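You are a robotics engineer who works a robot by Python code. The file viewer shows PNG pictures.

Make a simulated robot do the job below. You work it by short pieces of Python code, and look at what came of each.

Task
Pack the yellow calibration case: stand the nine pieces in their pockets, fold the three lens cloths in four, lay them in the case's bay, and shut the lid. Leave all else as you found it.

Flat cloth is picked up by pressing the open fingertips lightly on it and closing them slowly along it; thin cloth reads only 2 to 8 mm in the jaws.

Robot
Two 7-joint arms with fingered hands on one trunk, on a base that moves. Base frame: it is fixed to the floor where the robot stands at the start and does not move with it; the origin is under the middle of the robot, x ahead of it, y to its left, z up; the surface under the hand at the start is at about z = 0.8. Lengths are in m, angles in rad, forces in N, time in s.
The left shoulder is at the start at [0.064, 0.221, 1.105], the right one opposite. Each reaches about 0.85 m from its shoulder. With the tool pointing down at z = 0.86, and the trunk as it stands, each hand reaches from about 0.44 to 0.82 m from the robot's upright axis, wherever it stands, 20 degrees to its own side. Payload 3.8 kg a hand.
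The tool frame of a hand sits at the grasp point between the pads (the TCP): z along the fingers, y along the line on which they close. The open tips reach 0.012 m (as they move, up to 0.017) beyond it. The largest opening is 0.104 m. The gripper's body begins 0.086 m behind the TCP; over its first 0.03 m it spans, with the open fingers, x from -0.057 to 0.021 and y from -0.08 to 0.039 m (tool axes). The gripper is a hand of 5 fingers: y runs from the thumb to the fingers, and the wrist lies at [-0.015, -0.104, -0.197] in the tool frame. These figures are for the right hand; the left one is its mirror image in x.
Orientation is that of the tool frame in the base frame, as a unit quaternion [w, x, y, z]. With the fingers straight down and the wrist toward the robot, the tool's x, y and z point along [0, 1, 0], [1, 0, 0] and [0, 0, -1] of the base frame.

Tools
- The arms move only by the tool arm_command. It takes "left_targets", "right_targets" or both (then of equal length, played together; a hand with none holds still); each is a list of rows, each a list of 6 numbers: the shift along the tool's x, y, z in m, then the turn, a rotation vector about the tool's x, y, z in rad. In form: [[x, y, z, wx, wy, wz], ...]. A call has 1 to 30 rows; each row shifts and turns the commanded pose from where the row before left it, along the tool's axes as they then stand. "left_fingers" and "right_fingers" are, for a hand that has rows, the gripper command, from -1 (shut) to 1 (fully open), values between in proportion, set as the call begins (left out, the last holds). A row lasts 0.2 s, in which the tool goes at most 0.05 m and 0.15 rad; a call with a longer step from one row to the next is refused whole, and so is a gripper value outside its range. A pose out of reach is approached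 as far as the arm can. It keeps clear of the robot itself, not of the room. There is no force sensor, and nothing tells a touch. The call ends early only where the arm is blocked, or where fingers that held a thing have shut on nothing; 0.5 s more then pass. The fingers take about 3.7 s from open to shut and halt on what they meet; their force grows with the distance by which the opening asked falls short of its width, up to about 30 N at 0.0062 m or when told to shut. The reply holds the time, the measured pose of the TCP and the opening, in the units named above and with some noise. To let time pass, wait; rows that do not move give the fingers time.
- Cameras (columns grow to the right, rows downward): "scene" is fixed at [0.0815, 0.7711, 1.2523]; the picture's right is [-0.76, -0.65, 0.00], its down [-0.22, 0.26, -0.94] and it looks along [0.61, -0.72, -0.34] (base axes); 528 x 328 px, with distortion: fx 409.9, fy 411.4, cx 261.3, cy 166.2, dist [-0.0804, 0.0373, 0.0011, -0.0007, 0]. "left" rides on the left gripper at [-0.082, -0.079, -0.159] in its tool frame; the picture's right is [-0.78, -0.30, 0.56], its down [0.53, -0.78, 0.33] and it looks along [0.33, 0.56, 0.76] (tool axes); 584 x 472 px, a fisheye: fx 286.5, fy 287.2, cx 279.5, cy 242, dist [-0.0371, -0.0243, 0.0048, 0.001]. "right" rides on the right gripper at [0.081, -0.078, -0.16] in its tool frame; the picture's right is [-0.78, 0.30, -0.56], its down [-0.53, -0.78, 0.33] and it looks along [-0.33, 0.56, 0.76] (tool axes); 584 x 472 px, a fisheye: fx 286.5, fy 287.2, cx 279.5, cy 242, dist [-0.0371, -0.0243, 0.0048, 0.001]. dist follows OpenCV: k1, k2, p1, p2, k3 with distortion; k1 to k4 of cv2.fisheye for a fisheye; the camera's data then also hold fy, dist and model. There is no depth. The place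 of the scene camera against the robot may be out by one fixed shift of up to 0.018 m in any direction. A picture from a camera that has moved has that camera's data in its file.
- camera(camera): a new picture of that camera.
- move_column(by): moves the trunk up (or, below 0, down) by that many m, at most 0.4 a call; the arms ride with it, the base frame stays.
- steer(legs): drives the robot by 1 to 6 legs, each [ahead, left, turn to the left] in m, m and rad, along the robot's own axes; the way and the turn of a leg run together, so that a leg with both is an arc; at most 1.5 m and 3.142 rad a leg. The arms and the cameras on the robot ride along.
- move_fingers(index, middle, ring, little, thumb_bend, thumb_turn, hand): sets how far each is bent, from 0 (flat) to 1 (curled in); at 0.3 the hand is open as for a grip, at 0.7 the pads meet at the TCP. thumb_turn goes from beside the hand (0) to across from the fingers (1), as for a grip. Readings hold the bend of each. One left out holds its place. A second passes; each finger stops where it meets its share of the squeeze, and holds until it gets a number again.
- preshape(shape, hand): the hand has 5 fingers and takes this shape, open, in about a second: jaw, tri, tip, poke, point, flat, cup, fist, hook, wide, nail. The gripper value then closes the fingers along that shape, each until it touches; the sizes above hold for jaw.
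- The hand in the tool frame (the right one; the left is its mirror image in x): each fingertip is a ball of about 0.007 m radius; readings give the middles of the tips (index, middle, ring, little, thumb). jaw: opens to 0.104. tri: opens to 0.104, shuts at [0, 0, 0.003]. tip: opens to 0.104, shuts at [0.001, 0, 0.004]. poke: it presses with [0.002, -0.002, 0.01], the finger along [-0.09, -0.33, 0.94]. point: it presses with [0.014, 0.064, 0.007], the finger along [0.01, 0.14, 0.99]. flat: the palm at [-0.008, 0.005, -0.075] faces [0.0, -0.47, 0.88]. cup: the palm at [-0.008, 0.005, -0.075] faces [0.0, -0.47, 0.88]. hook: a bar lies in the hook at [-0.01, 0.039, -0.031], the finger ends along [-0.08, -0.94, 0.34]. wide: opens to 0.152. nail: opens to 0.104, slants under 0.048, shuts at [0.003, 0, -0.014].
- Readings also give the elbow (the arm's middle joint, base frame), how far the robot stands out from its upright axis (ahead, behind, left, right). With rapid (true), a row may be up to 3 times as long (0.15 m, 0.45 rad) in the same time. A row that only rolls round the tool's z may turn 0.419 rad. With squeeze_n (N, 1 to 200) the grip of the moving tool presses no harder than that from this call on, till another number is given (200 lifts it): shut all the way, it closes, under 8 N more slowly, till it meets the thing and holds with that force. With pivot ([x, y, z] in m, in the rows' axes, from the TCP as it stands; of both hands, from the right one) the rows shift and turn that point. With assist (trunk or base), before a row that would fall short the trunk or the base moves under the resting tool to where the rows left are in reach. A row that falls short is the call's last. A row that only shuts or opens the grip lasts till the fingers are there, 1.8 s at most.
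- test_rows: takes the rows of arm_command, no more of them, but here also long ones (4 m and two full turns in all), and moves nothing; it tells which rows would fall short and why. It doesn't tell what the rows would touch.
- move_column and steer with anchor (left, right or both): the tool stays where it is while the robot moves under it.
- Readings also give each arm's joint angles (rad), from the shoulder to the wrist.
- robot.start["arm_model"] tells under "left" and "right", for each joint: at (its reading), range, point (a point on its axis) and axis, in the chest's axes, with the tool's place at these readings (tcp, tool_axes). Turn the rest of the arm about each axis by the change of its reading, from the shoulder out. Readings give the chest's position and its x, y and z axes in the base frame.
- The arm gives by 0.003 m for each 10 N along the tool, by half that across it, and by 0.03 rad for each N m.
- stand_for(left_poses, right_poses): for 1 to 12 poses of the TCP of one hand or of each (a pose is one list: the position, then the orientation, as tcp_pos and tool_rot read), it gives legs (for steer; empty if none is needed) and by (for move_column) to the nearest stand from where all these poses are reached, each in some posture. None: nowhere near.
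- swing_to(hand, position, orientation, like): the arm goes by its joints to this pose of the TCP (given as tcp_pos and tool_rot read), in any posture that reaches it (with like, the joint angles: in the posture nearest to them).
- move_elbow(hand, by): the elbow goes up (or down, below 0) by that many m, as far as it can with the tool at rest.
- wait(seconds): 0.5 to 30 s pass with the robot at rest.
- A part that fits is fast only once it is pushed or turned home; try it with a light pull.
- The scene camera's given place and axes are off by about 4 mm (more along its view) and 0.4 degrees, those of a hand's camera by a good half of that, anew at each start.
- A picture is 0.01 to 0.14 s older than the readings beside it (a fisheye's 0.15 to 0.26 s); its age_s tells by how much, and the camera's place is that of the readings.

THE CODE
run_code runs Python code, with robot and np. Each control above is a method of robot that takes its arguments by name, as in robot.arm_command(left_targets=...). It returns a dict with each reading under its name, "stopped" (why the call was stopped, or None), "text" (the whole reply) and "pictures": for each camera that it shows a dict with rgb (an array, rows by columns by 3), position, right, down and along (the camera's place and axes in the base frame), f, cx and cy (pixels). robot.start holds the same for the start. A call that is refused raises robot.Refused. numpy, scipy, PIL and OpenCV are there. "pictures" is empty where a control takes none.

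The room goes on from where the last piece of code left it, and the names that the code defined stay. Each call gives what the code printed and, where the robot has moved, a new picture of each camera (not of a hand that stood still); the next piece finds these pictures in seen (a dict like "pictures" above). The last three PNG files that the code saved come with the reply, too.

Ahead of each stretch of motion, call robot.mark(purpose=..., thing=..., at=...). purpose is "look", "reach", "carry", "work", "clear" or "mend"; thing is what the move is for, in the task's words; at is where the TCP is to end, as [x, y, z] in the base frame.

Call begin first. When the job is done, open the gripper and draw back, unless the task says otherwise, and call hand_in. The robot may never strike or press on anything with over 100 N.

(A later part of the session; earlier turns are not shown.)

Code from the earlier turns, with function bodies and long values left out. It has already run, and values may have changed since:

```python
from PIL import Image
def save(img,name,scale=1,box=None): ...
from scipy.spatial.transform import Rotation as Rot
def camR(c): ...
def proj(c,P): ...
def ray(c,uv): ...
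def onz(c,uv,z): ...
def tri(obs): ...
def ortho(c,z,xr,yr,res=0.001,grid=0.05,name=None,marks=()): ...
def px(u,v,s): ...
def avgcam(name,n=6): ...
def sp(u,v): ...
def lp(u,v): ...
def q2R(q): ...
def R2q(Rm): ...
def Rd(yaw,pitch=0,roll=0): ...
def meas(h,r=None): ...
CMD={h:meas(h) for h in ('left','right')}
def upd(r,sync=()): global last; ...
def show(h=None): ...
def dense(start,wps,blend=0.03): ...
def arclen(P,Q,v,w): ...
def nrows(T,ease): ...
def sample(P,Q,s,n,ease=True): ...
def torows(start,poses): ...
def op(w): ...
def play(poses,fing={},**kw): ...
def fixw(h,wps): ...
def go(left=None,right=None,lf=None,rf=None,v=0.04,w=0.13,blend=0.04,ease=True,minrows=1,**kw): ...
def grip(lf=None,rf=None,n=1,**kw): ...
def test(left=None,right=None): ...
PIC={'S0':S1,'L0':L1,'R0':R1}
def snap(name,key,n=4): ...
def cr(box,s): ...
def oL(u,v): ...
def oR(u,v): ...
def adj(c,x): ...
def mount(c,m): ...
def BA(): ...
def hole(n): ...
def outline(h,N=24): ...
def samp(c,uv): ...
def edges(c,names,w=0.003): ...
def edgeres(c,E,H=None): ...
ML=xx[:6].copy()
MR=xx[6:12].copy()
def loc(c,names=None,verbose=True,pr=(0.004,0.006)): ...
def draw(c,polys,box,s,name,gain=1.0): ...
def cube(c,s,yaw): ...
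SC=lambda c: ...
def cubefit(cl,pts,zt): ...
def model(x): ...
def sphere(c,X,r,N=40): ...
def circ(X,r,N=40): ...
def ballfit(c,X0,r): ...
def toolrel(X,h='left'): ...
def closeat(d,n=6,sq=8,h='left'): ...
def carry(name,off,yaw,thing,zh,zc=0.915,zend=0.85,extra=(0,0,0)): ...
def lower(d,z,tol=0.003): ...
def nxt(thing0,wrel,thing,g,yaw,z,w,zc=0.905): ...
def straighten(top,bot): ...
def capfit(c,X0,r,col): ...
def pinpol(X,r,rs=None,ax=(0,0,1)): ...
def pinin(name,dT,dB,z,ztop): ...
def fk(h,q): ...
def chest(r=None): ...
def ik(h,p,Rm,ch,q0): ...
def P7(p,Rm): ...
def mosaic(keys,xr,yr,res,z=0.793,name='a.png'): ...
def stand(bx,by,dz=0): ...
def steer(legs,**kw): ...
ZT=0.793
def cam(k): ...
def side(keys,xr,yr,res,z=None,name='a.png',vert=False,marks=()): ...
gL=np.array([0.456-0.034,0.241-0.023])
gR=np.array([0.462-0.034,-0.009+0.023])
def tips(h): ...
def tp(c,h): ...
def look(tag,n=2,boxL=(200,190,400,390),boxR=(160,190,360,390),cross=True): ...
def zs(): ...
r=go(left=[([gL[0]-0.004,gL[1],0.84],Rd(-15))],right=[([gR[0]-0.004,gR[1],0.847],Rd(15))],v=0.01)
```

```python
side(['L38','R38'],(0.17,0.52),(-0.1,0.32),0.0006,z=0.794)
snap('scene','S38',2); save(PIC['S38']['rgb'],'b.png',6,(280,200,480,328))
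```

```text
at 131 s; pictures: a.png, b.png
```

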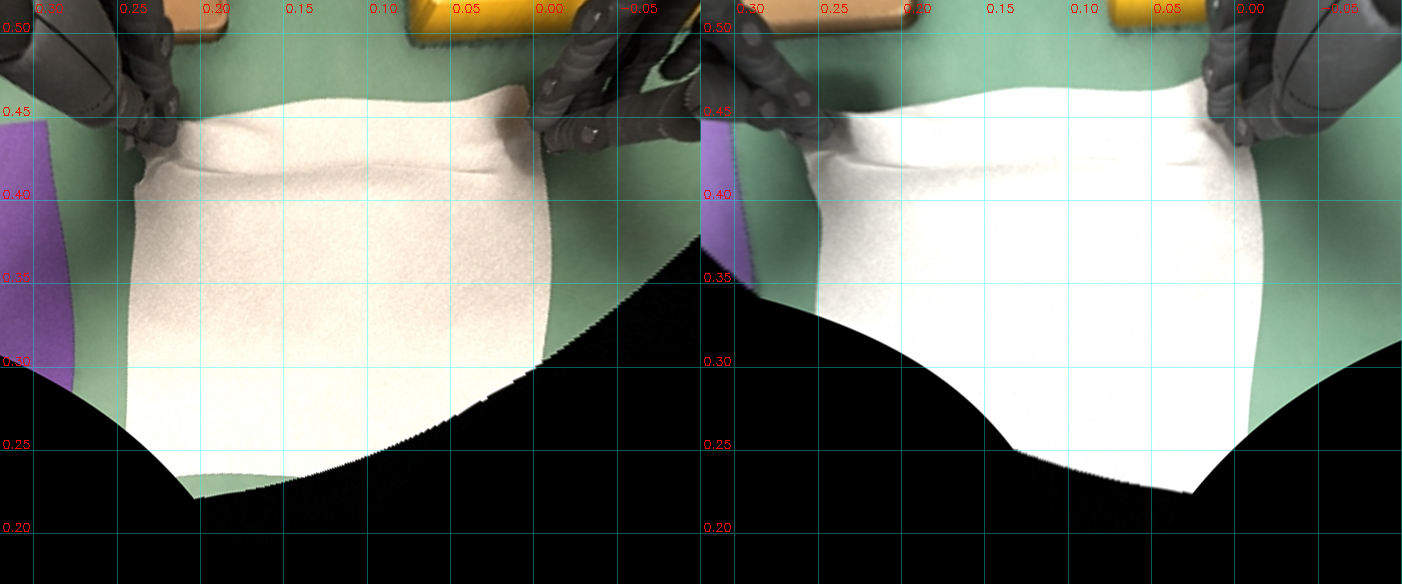

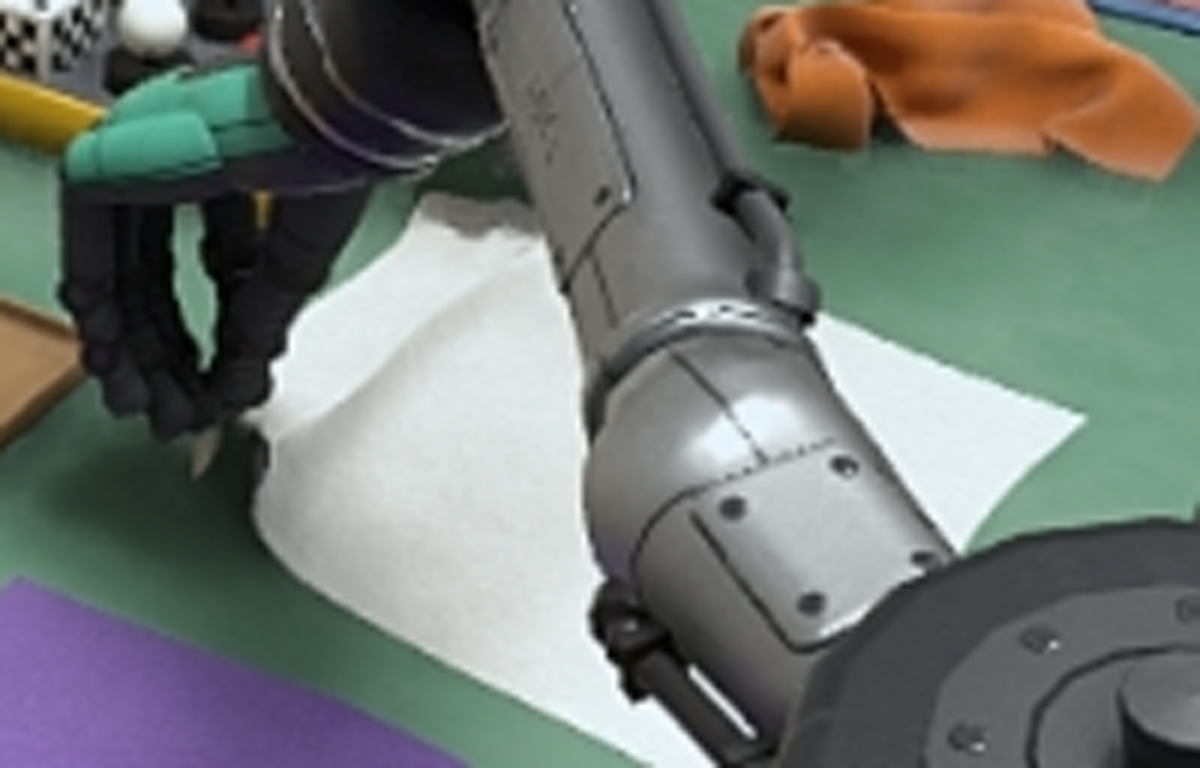

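```python
robot.mark(purpose='mend',thing='white lens cloth',at=[0.432,0.024,0.817])
gR=np.array([0.432,0.024])
r=go(right=[([gR[0],gR[1],0.835],Rd(15,0.4)),[gR[0],gR[1],0.8165]],rf=op(0.042),v=0.005,blend=0.01,squeeze_n=200)
show('right'); print(r['right_fingertips'])
snap('left','t',1); save(PIC['t']['rgb'],'c.png',5,(370,20,570,200))
if r['right_tcp_pos'][2]-0.8165>0.0003 and not r['stopped']:
    r=grip(rf=-1); show('right'); print(r['right_fingertips'])
look('39')
```

```text
right p [0.4322 0.0239 0.8179] yaw 15.3 z [ 0.0096  0.0027 -1.    ] w 0.042 err mm [ 0.2 -0.1  1.4] rot [ 0.001 -0.003  0.005] q [1.304, 0.621, -1.229, 1.593, 0.796, -1.117, 0.709] elb [0.106, -0.257, 1.0031]
t 132.9 stopped None chest [-0.1643, 0.1123, 1.1127] base [-0.186, 0.1154, -0.007]
[[0.0062, 0.0278, 0.0037], [-0.0112, 0.0287, 0.0038], [-0.0281, 0.0293, -0.0008], [-0.0418, 0.0302, -0.0116], [-0.0004, -0.0278, 0.0029]]
right p [0.4322 0.0241 0.818 ] yaw 15.2 z [ 0.0068  0.0023 -1.    ] w 0.0 err mm [0.2 0.1 1.5] rot [ 0.001 -0.     0.004] q [1.306, 0.62, -1.229, 1.59, 0.798, -1.119, 0.709] elb [0.1071, -0.2559, 1.0031]
t 135.4 stopped None chest [-0.1644, 0.1122, 1.1127] base [-0.186, 0.1154, -0.007]
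[[0.0061, 0.0024, 0.005], [-0.0123, 0.0003, 0.0037], [-0.0285, -0.0013, -0.001], [-0.0422, 0.0009, -0.0126], [-0.0009, -0.0073, 0.0035]]
at 137 s; pictures: scene, right, c.png, a.png, b.png
```

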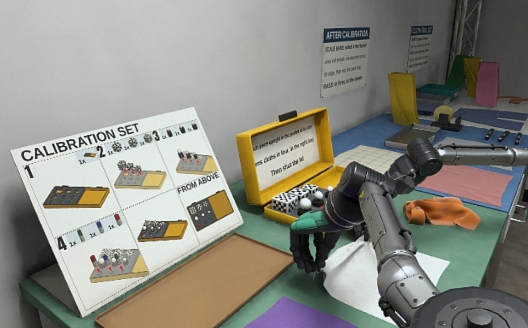

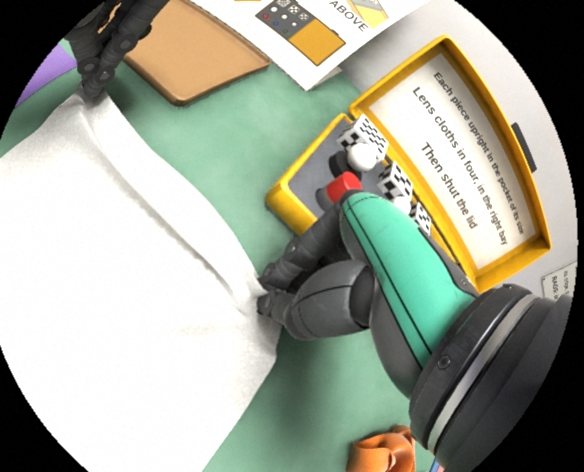

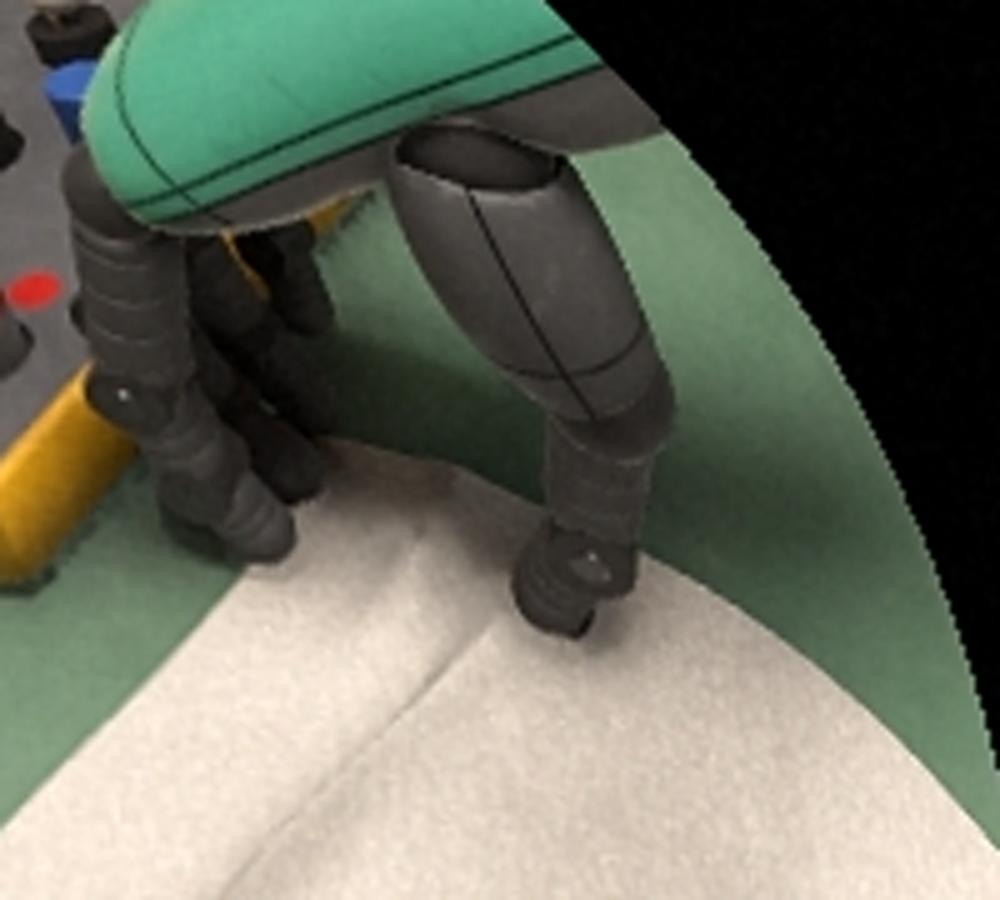

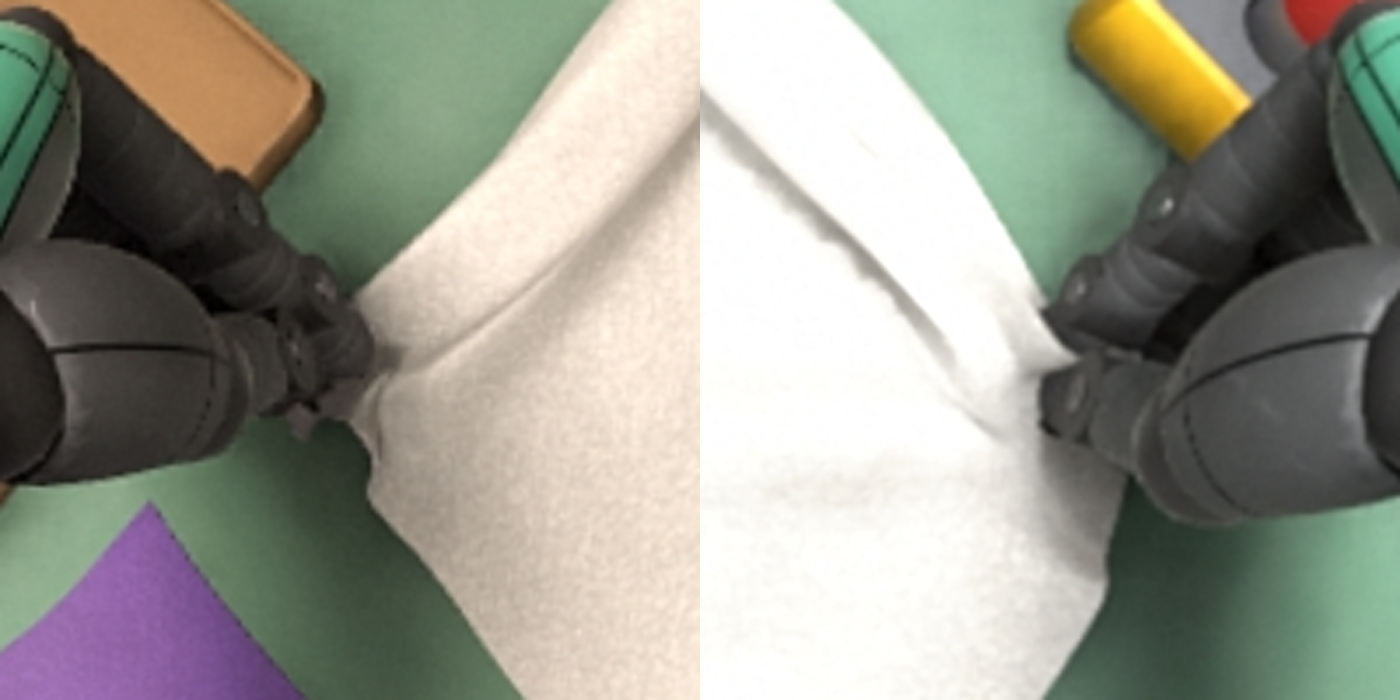

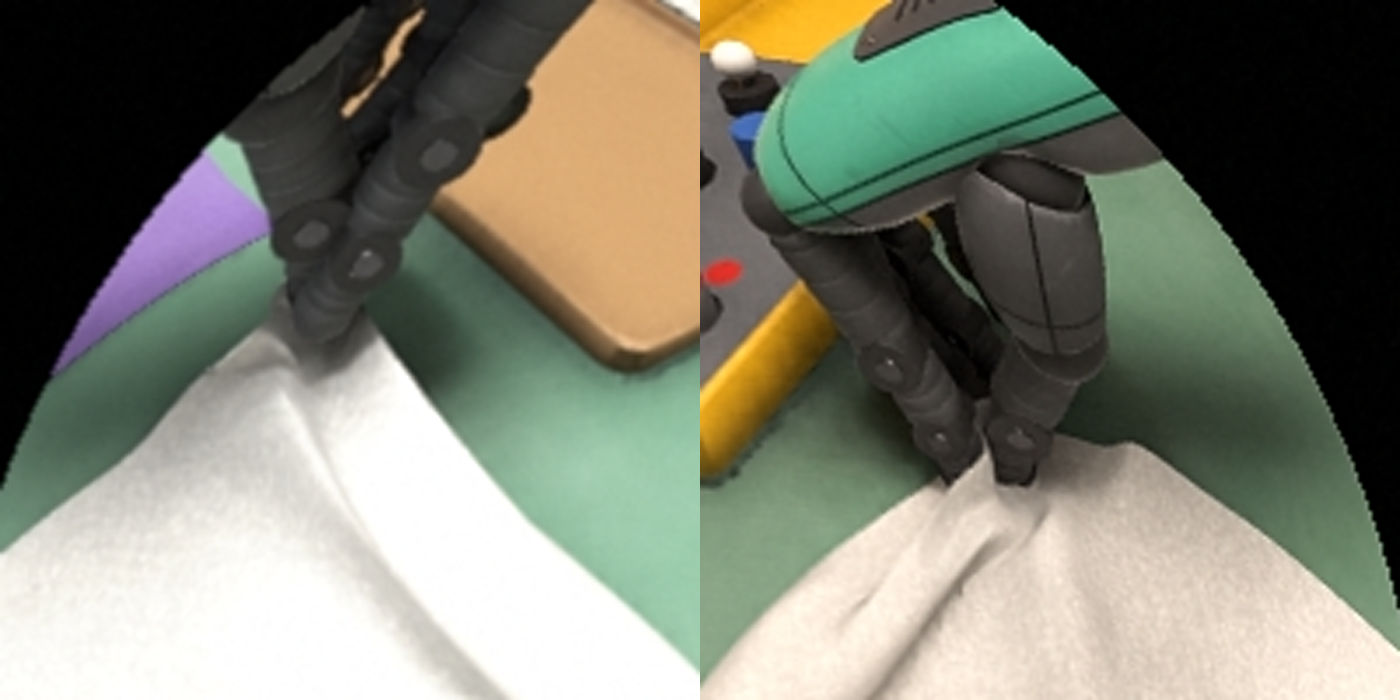

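```python
robot.mark(purpose='work',thing='white lens cloth',at=[0.27,0.218,0.82])
r=go(left=[([0.415,0.220,0.852],Rd(-15)),[0.39,0.221,0.878],[0.355,0.222,0.888]],right=[([0.422,0.022,0.859],Rd(15)),[0.395,0.020,0.885],[0.36,0.019,0.895]],v=0.015,blend=0.03)
show()
look('40',cross=True)
def cam(k):
    c=PIC[k]
    if k[0]=='S': return SC(c)
    return mount(c,ML if k[0]=='L' else MR)
DZ={'L':0.0,'R':0.007,'S':0.0}
def side(keys,xr,yr,res,z=None,name='a.png',vert=False,marks=()):
    ims=[ortho(cam(k),(z or ZT)+DZ[k[0]],xr,yr,res,marks=marks) for k in keys]
    Image.fromarray((np.vstack if vert else np.hstack)(ims)).save(name)
side(['L40','R40'],(0.17,0.52),(-0.1,0.32),0.0006,z=0.795,name='c.png')
```

```text
left p [0.355  0.2222 0.8878] yaw -14.8 z [ 0.  0. -1.] w 0.0 err mm [ 0.   0.2 -0.2] rot [0.    0.    0.004] q [1.438, 0.864, -1.265, 1.986, 0.922, -1.265, 0.864] elb [0.0781, 0.537, 1.0459]
right p [0.3597 0.0188 0.8947] yaw 15.3 z [ 0.0072 -0.0005 -1.    ] w 0.0 err mm [-0.3 -0.2 -0.3] rot [-0.    -0.007  0.005] q [1.363, 0.782, -1.161, 1.957, 0.874, -1.337, 0.831] elb [0.088, -0.2959, 1.0281]
t 139.2 stopped None chest [-0.1641, 0.1122, 1.1124] base [-0.186, 0.1154, -0.007]
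at 141 s; pictures: scene, right, left, a.png, b.png, c.png
```

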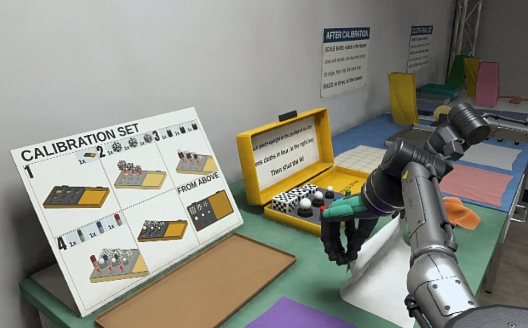

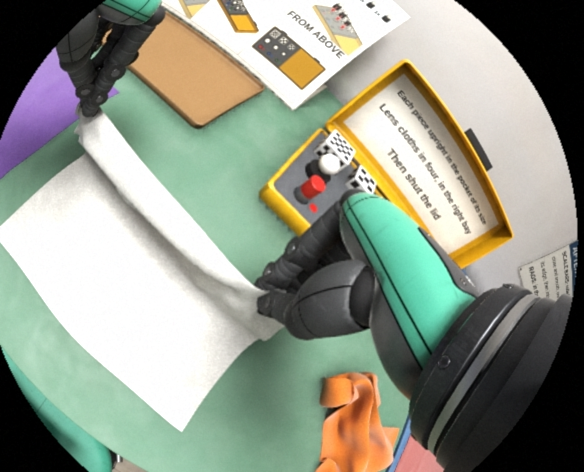

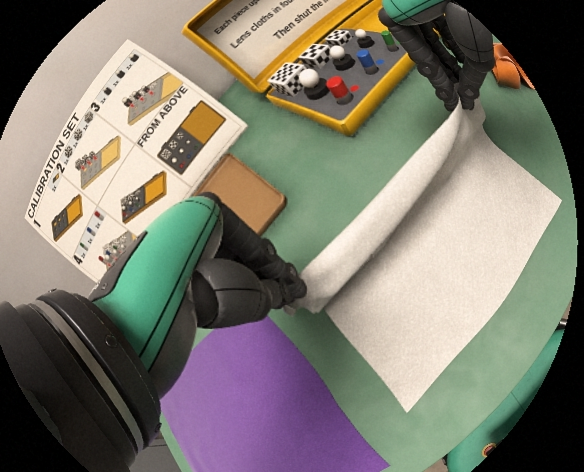

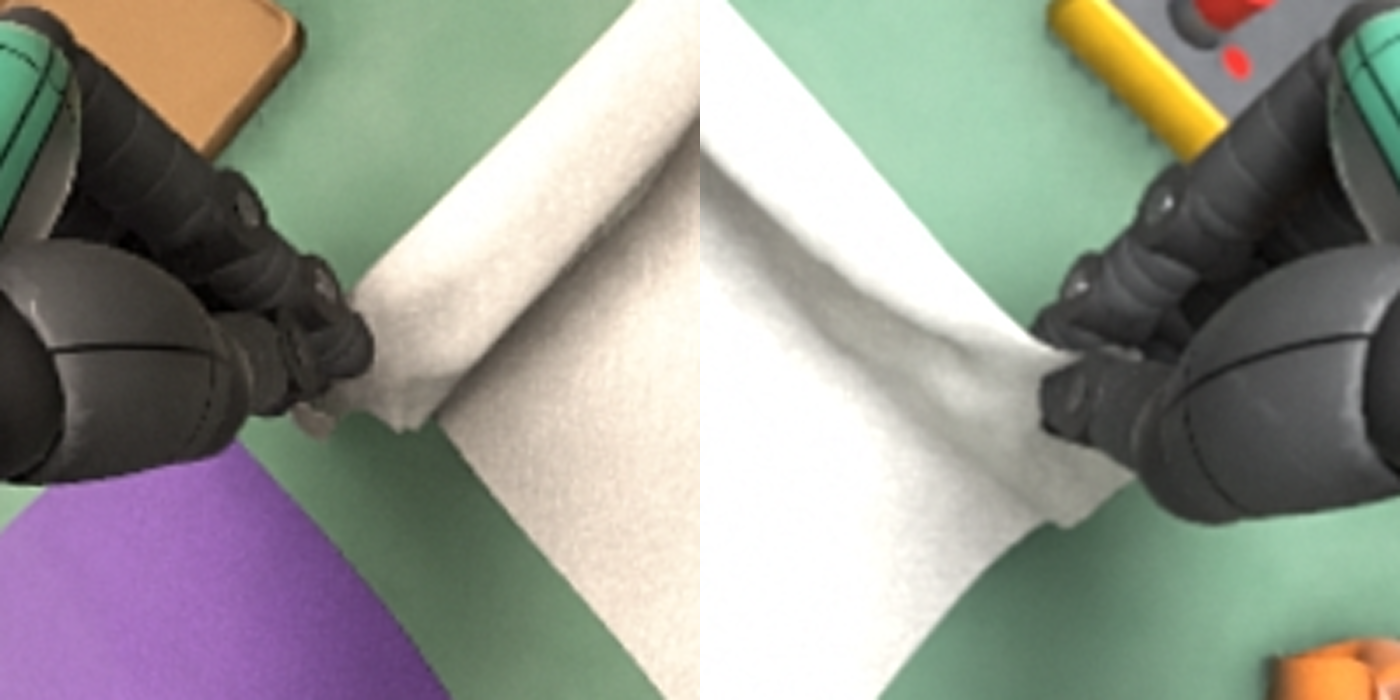

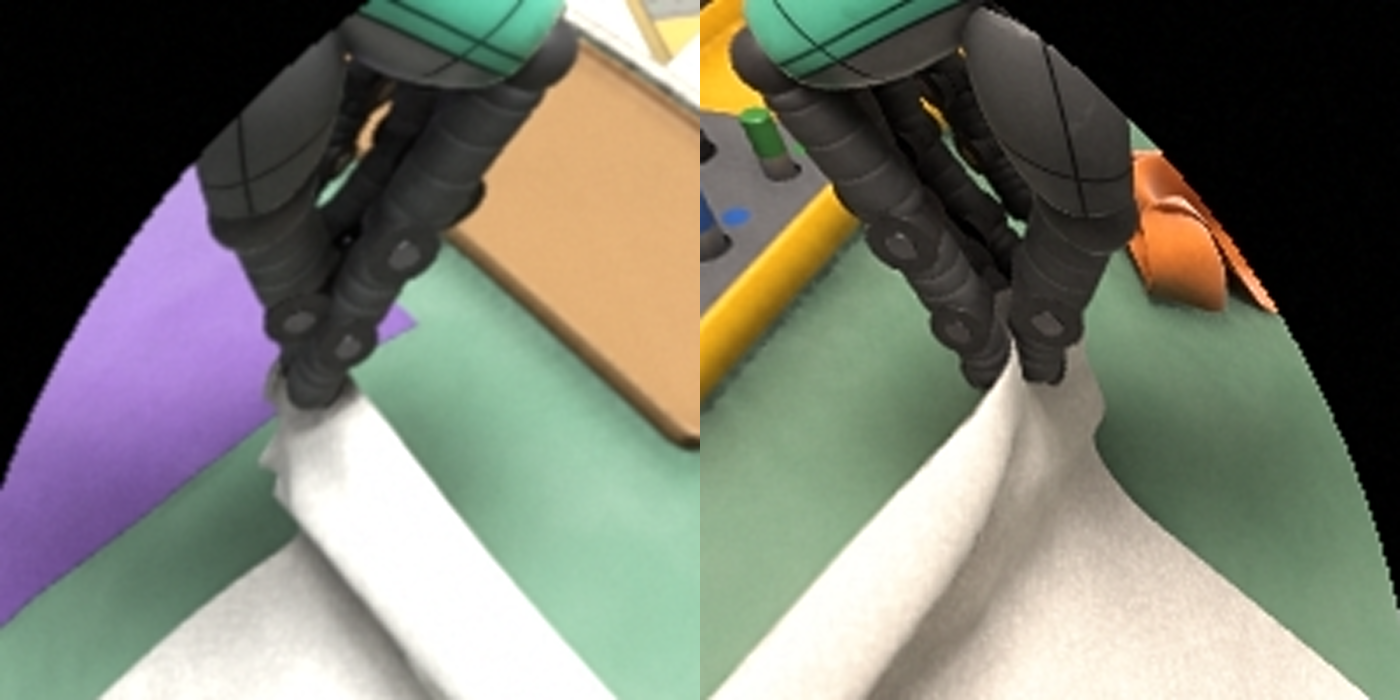

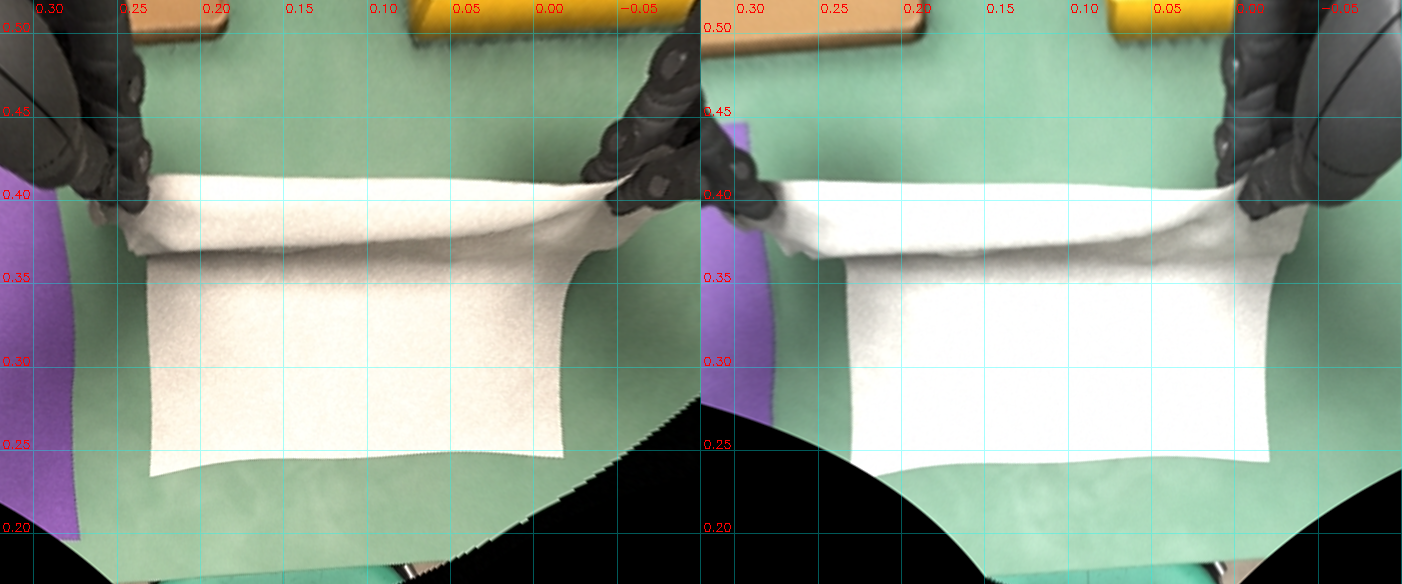

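```python
robot.mark(purpose='work',thing='white lens cloth',at=[0.42,0.222,1.055])
Lw=[([0.365,0.222,0.96],Rd(-15)),[0.42,0.222,1.058]]; Rw=[([0.37,0.019,0.962],Rd(15)),[0.422,0.019,1.055]]
print(test(left=Lw,right=Rw)['text'][:200])
r=go(left=Lw,right=Rw,v=0.022,blend=0.05)
show()
look('41',cross=False); snap('scene','S41',2); save(PIC['S41']['rgb'],'b.png',4,(260,90,528,328))
```

```text
every row is in reach
left fingertips at the last pose, as now bent (base frame): [[0.419, 0.215, 1.054], [0.426, 0.234, 1.053], [0.427, 0.25, 1.058], [0.433, 0.264, 1.07], [0.424, 0.225, 1.056]]
righ
left p [0.4201 0.2221 1.0584] yaw -14.9 z [ 0.0056 -0.0007 -1.    ] w 0.0 err mm [0.1 0.1 0.4] rot [-0.001 -0.006  0.002] q [1.765, 0.653, -1.143, 1.595, 1.189, -1.477, 0.62] elb [0.124, 0.4888, 1.1189]
right p [0.4214 0.0188 1.055 ] yaw 15.0 z [ 0.0016 -0.0012 -1.    ] w 0.0 err mm [-0.6 -0.2  0. ] rot [-0.001 -0.002 -0.001] q [1.682, 0.567, -1.037, 1.573, 1.093, -1.543, 0.609] elb [0.1349, -0.245, 1.0999]
t 143.8 stopped None chest [-0.164, 0.1122, 1.1125] base [-0.186, 0.1154, -0.007]
at 145 s; pictures: scene, right, left, a.png, b.png
```

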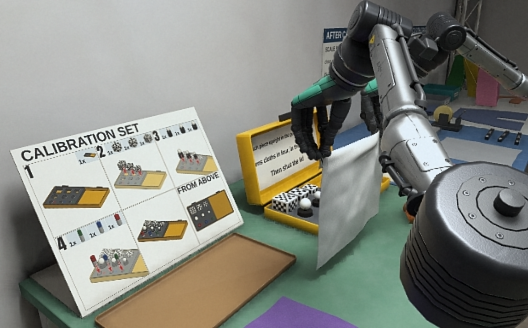

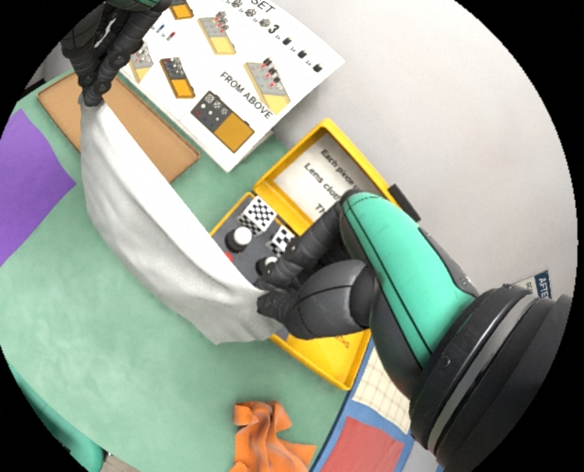

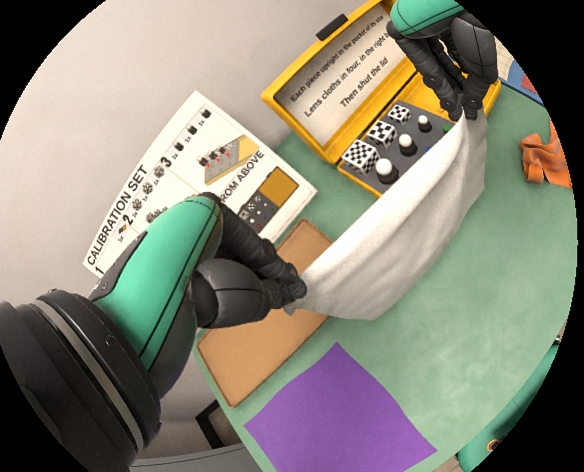

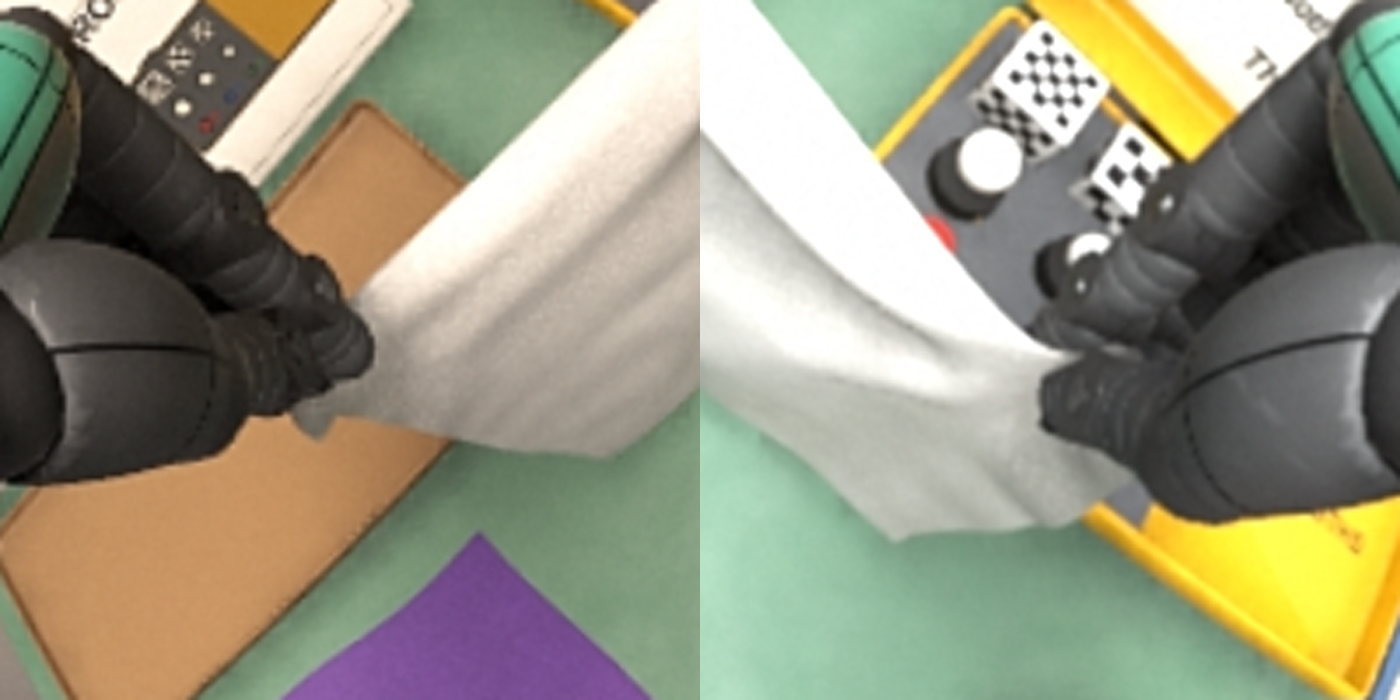

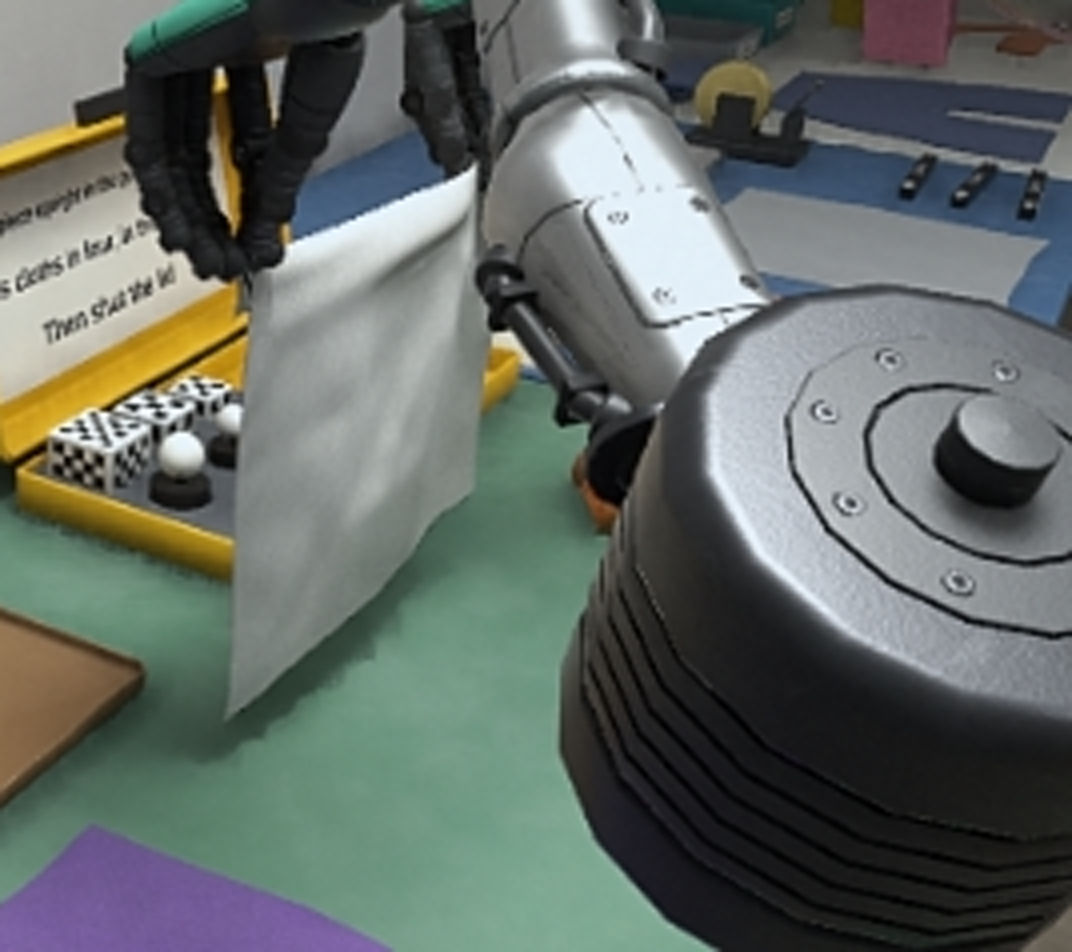

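```python
def camw(k):
    c=cam(k)
    return adj(c,np.r_[0,0,-DZ[k[0]],0,0,0])
s4=cr((260,90),4)
print('BL',tri([(camw('S41'),s4(226,720)),(camw('L41'),cr((200,190),3.5)(612,457))]))
print('BR',tri([(camw('S41'),s4(473,490)),(camw('R41'),cr((160,190),3.5)(193,542))]))
print('BR',tri([(camw('S41'),s4(473,490)),(camw('L41'),(484,189))]))
```

```text
BL (array([0.4251, 0.2213, 0.8216]), [0.1, 0.1])
BR (array([ 0.4232, -0.0271,  0.8453]), [0.2, 0.4])
BR (array([ 0.4233, -0.0239,  0.8469]), [0.4, 0.5])
at 145 s; pictures: none, as the robot has not moved
```

```python
ZL,ZR=0.8105,0.818
robot.mark(purpose='work',thing='white lens cloth',at=[0.287,0.221,0.91])
def hp(x,y,h,hand): return [x,y,h+(ZL if hand=='left' else ZR)]
Lw=[hp(0.425,0.221,0.236,'left'),hp(0.405,0.221,0.215,'left'),hp(0.37,0.221,0.19,'left'),hp(0.287,0.221,0.103,'left')]
Rw=[hp(0.425,0.021,0.205,'right'),hp(0.405,0.021,0.184,'right'),hp(0.37,0.021,0.158,'right'),hp(0.287,0.021,0.071,'right')]
def sync2(Lw,Rw,steps,RLs=None,RRs=None,**kw):
    """both hands through matching waypoints; steps = rows per leg"""
    out={}
    for h,W,Rs in (('left',Lw,RLs),('right',Rw,RRs)):
        if W is None: continue
        p,Rm=CMD[h]; ps=[]
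        for i,(w_,n) in enumerate(zip(W,steps)):
            R1=Rm if Rs is None else Rs[i]; wv=Rot.from_matrix(Rm.T@R1).as_rotvec()
            for j in range(1,n+1): ps.append((p+(np.array(w_)-p)*j/n,Rm@Rot.from_rotvec(wv*j/n).as_matrix()))
            p,Rm=np.array(w_,float),R1
        out[h]=ps
    fing={'left':kw.pop('lf',None),'right':kw.pop('rf',None)}
    return play(out,fing,**kw)
r=sync2(Lw,Rw,[3,2,3,8])
show()
look('42',cross=False); snap('scene','S42',2); save(PIC['S42']['rgb'],'b.png',4,(260,130,528,328))
side(['L42','R42'],(0.17,0.52),(-0.1,0.32),0.0006,z=0.795,name='c.png')
```

```text
left p [0.2868 0.2213 0.9134] yaw -15.0 z [-0.0016 -0.0012 -1.    ] w 0.0 err mm [-0.2  0.3 -0.1] rot [-0.001  0.002  0.001] q [1.457, 0.977, -1.241, 2.248, 0.956, -1.367, 0.988] elb [0.056, 0.5591, 1.0599]
right p [0.2863 0.0211 0.8878] yaw 15.0 z [ 0.  0. -1.] w 0.0 err mm [-0.7  0.1 -1.2] rot [ 0.     0.    -0.001] q [1.29, 0.885, -1.157, 2.229, 0.824, -1.415, 0.984] elb [0.0629, -0.3181, 1.0239]
t 149.0 stopped None chest [-0.1647, 0.1122, 1.1133] base [-0.186, 0.1154, -0.007]
at 150 s; pictures: scene, right, left, a.png, b.png, c.png
```

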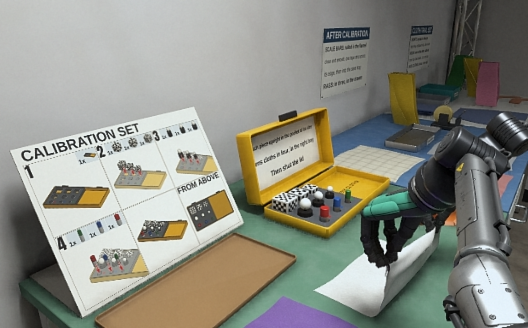

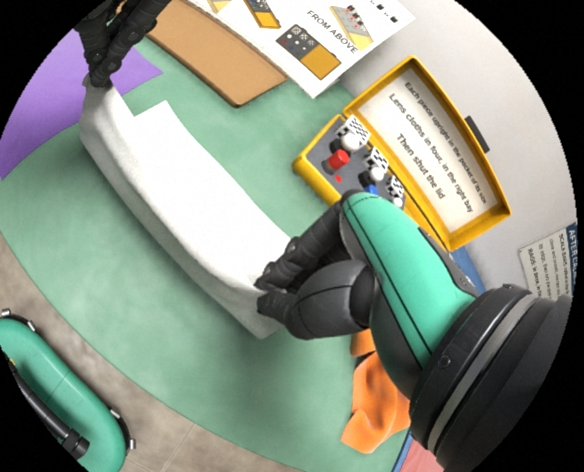

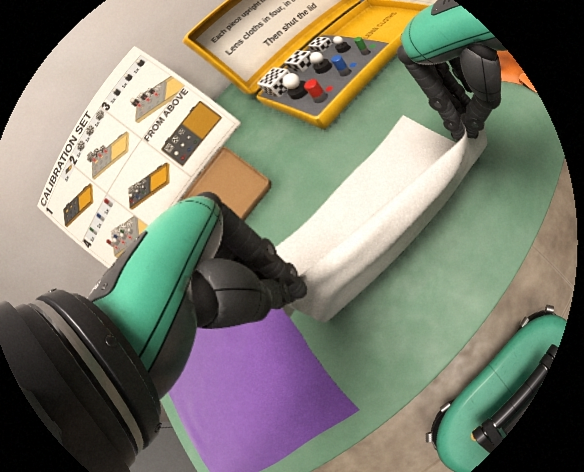

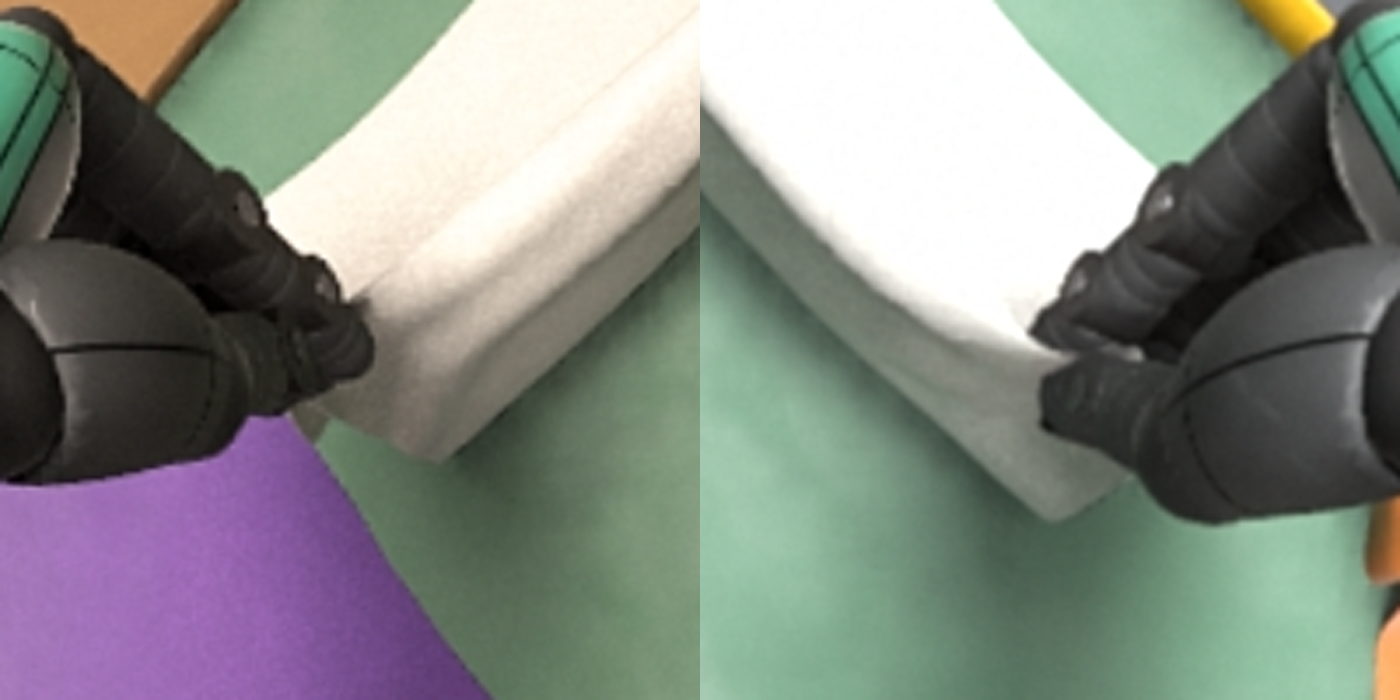

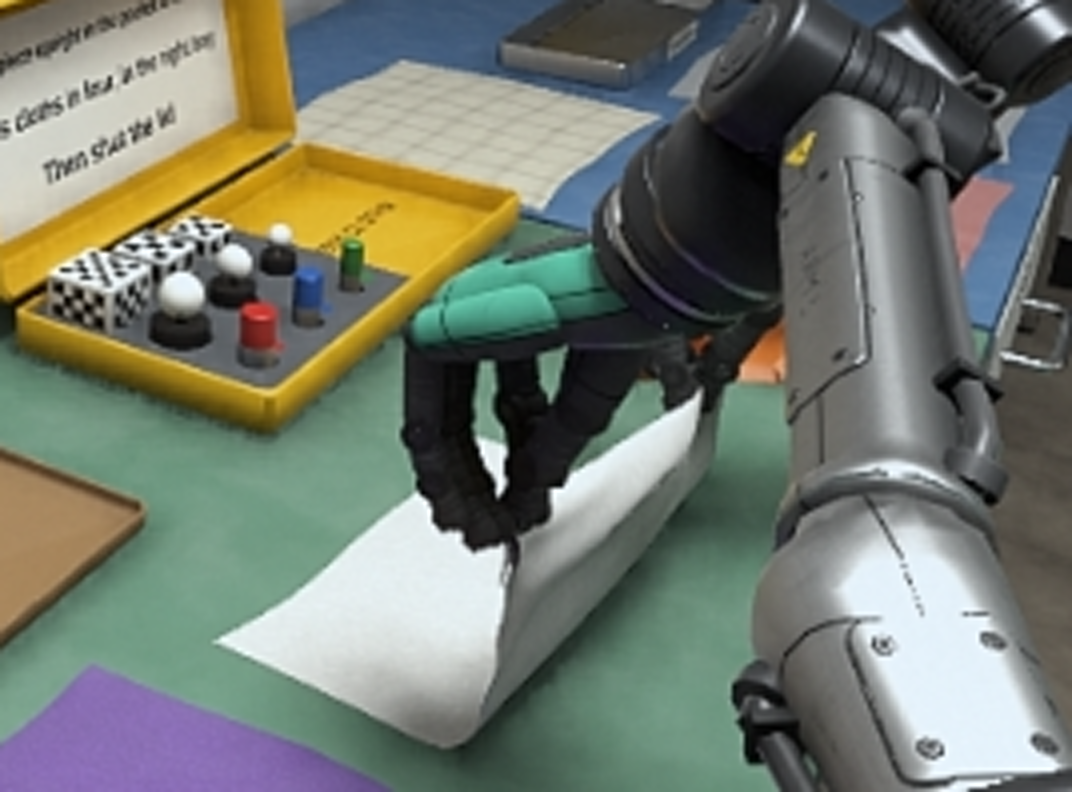

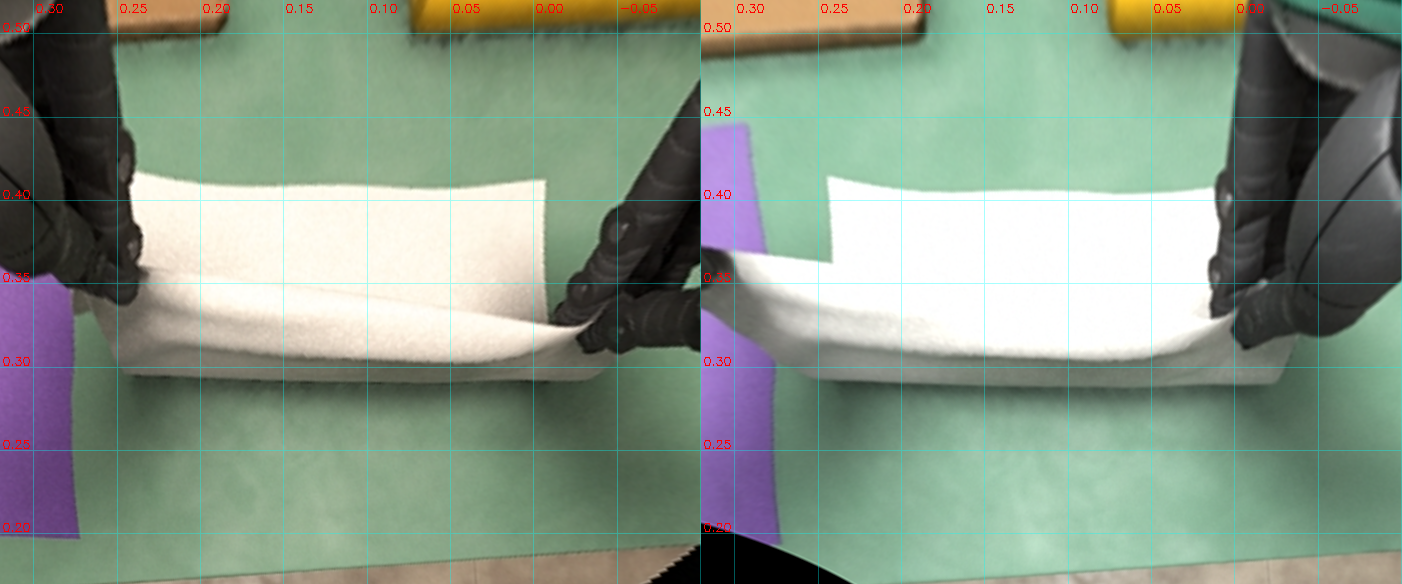

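```python
robot.mark(purpose='work',thing='white lens cloth',at=[0.392,0.222,0.815])
Lw=[hp(0.33,0.222,0.085,'left'),hp(0.372,0.222,0.052,'left'),hp(0.396,0.222,0.024,'left'),hp(0.393,0.222,0.006,'left')]
Rw=[hp(0.315,0.021,0.06,'right'),hp(0.342,0.021,0.042,'right'),hp(0.36,0.021,0.022,'right'),hp(0.356,0.021,0.006,'right')]
r=sync2(Lw,Rw,[3,3,3,3])
show()
look('43'); snap('scene','S43',2); save(PIC['S43']['rgb'],'c.png',5,(280,170,500,328))
```

```text
left p [0.3924 0.2215 0.8165] yaw -15.1 z [-0.0044 -0.0008 -1.    ] w 0.0 err mm [-0.6 -0.5  0. ] rot [-0.001  0.004 -0.002] q [1.349, 0.777, -1.333, 1.778, 0.829, -1.101, 0.813] elb [0.087, 0.517, 1.022]
right p [0.3557 0.0217 0.8233] yaw 14.9 z [ 0.0012  0.0016 -1.    ] w 0.0 err mm [-0.3  0.7 -0.7] rot [ 0.002 -0.001 -0.002] q [1.243, 0.777, -1.232, 1.927, 0.737, -1.218, 0.878] elb [0.077, -0.294, 1.002]
t 152.6 stopped None chest [-0.1647, 0.1123, 1.1135] base [-0.186, 0.1154, -0.007]
at 153 s; pictures: scene, right, left, a.png, b.png, c.png
```

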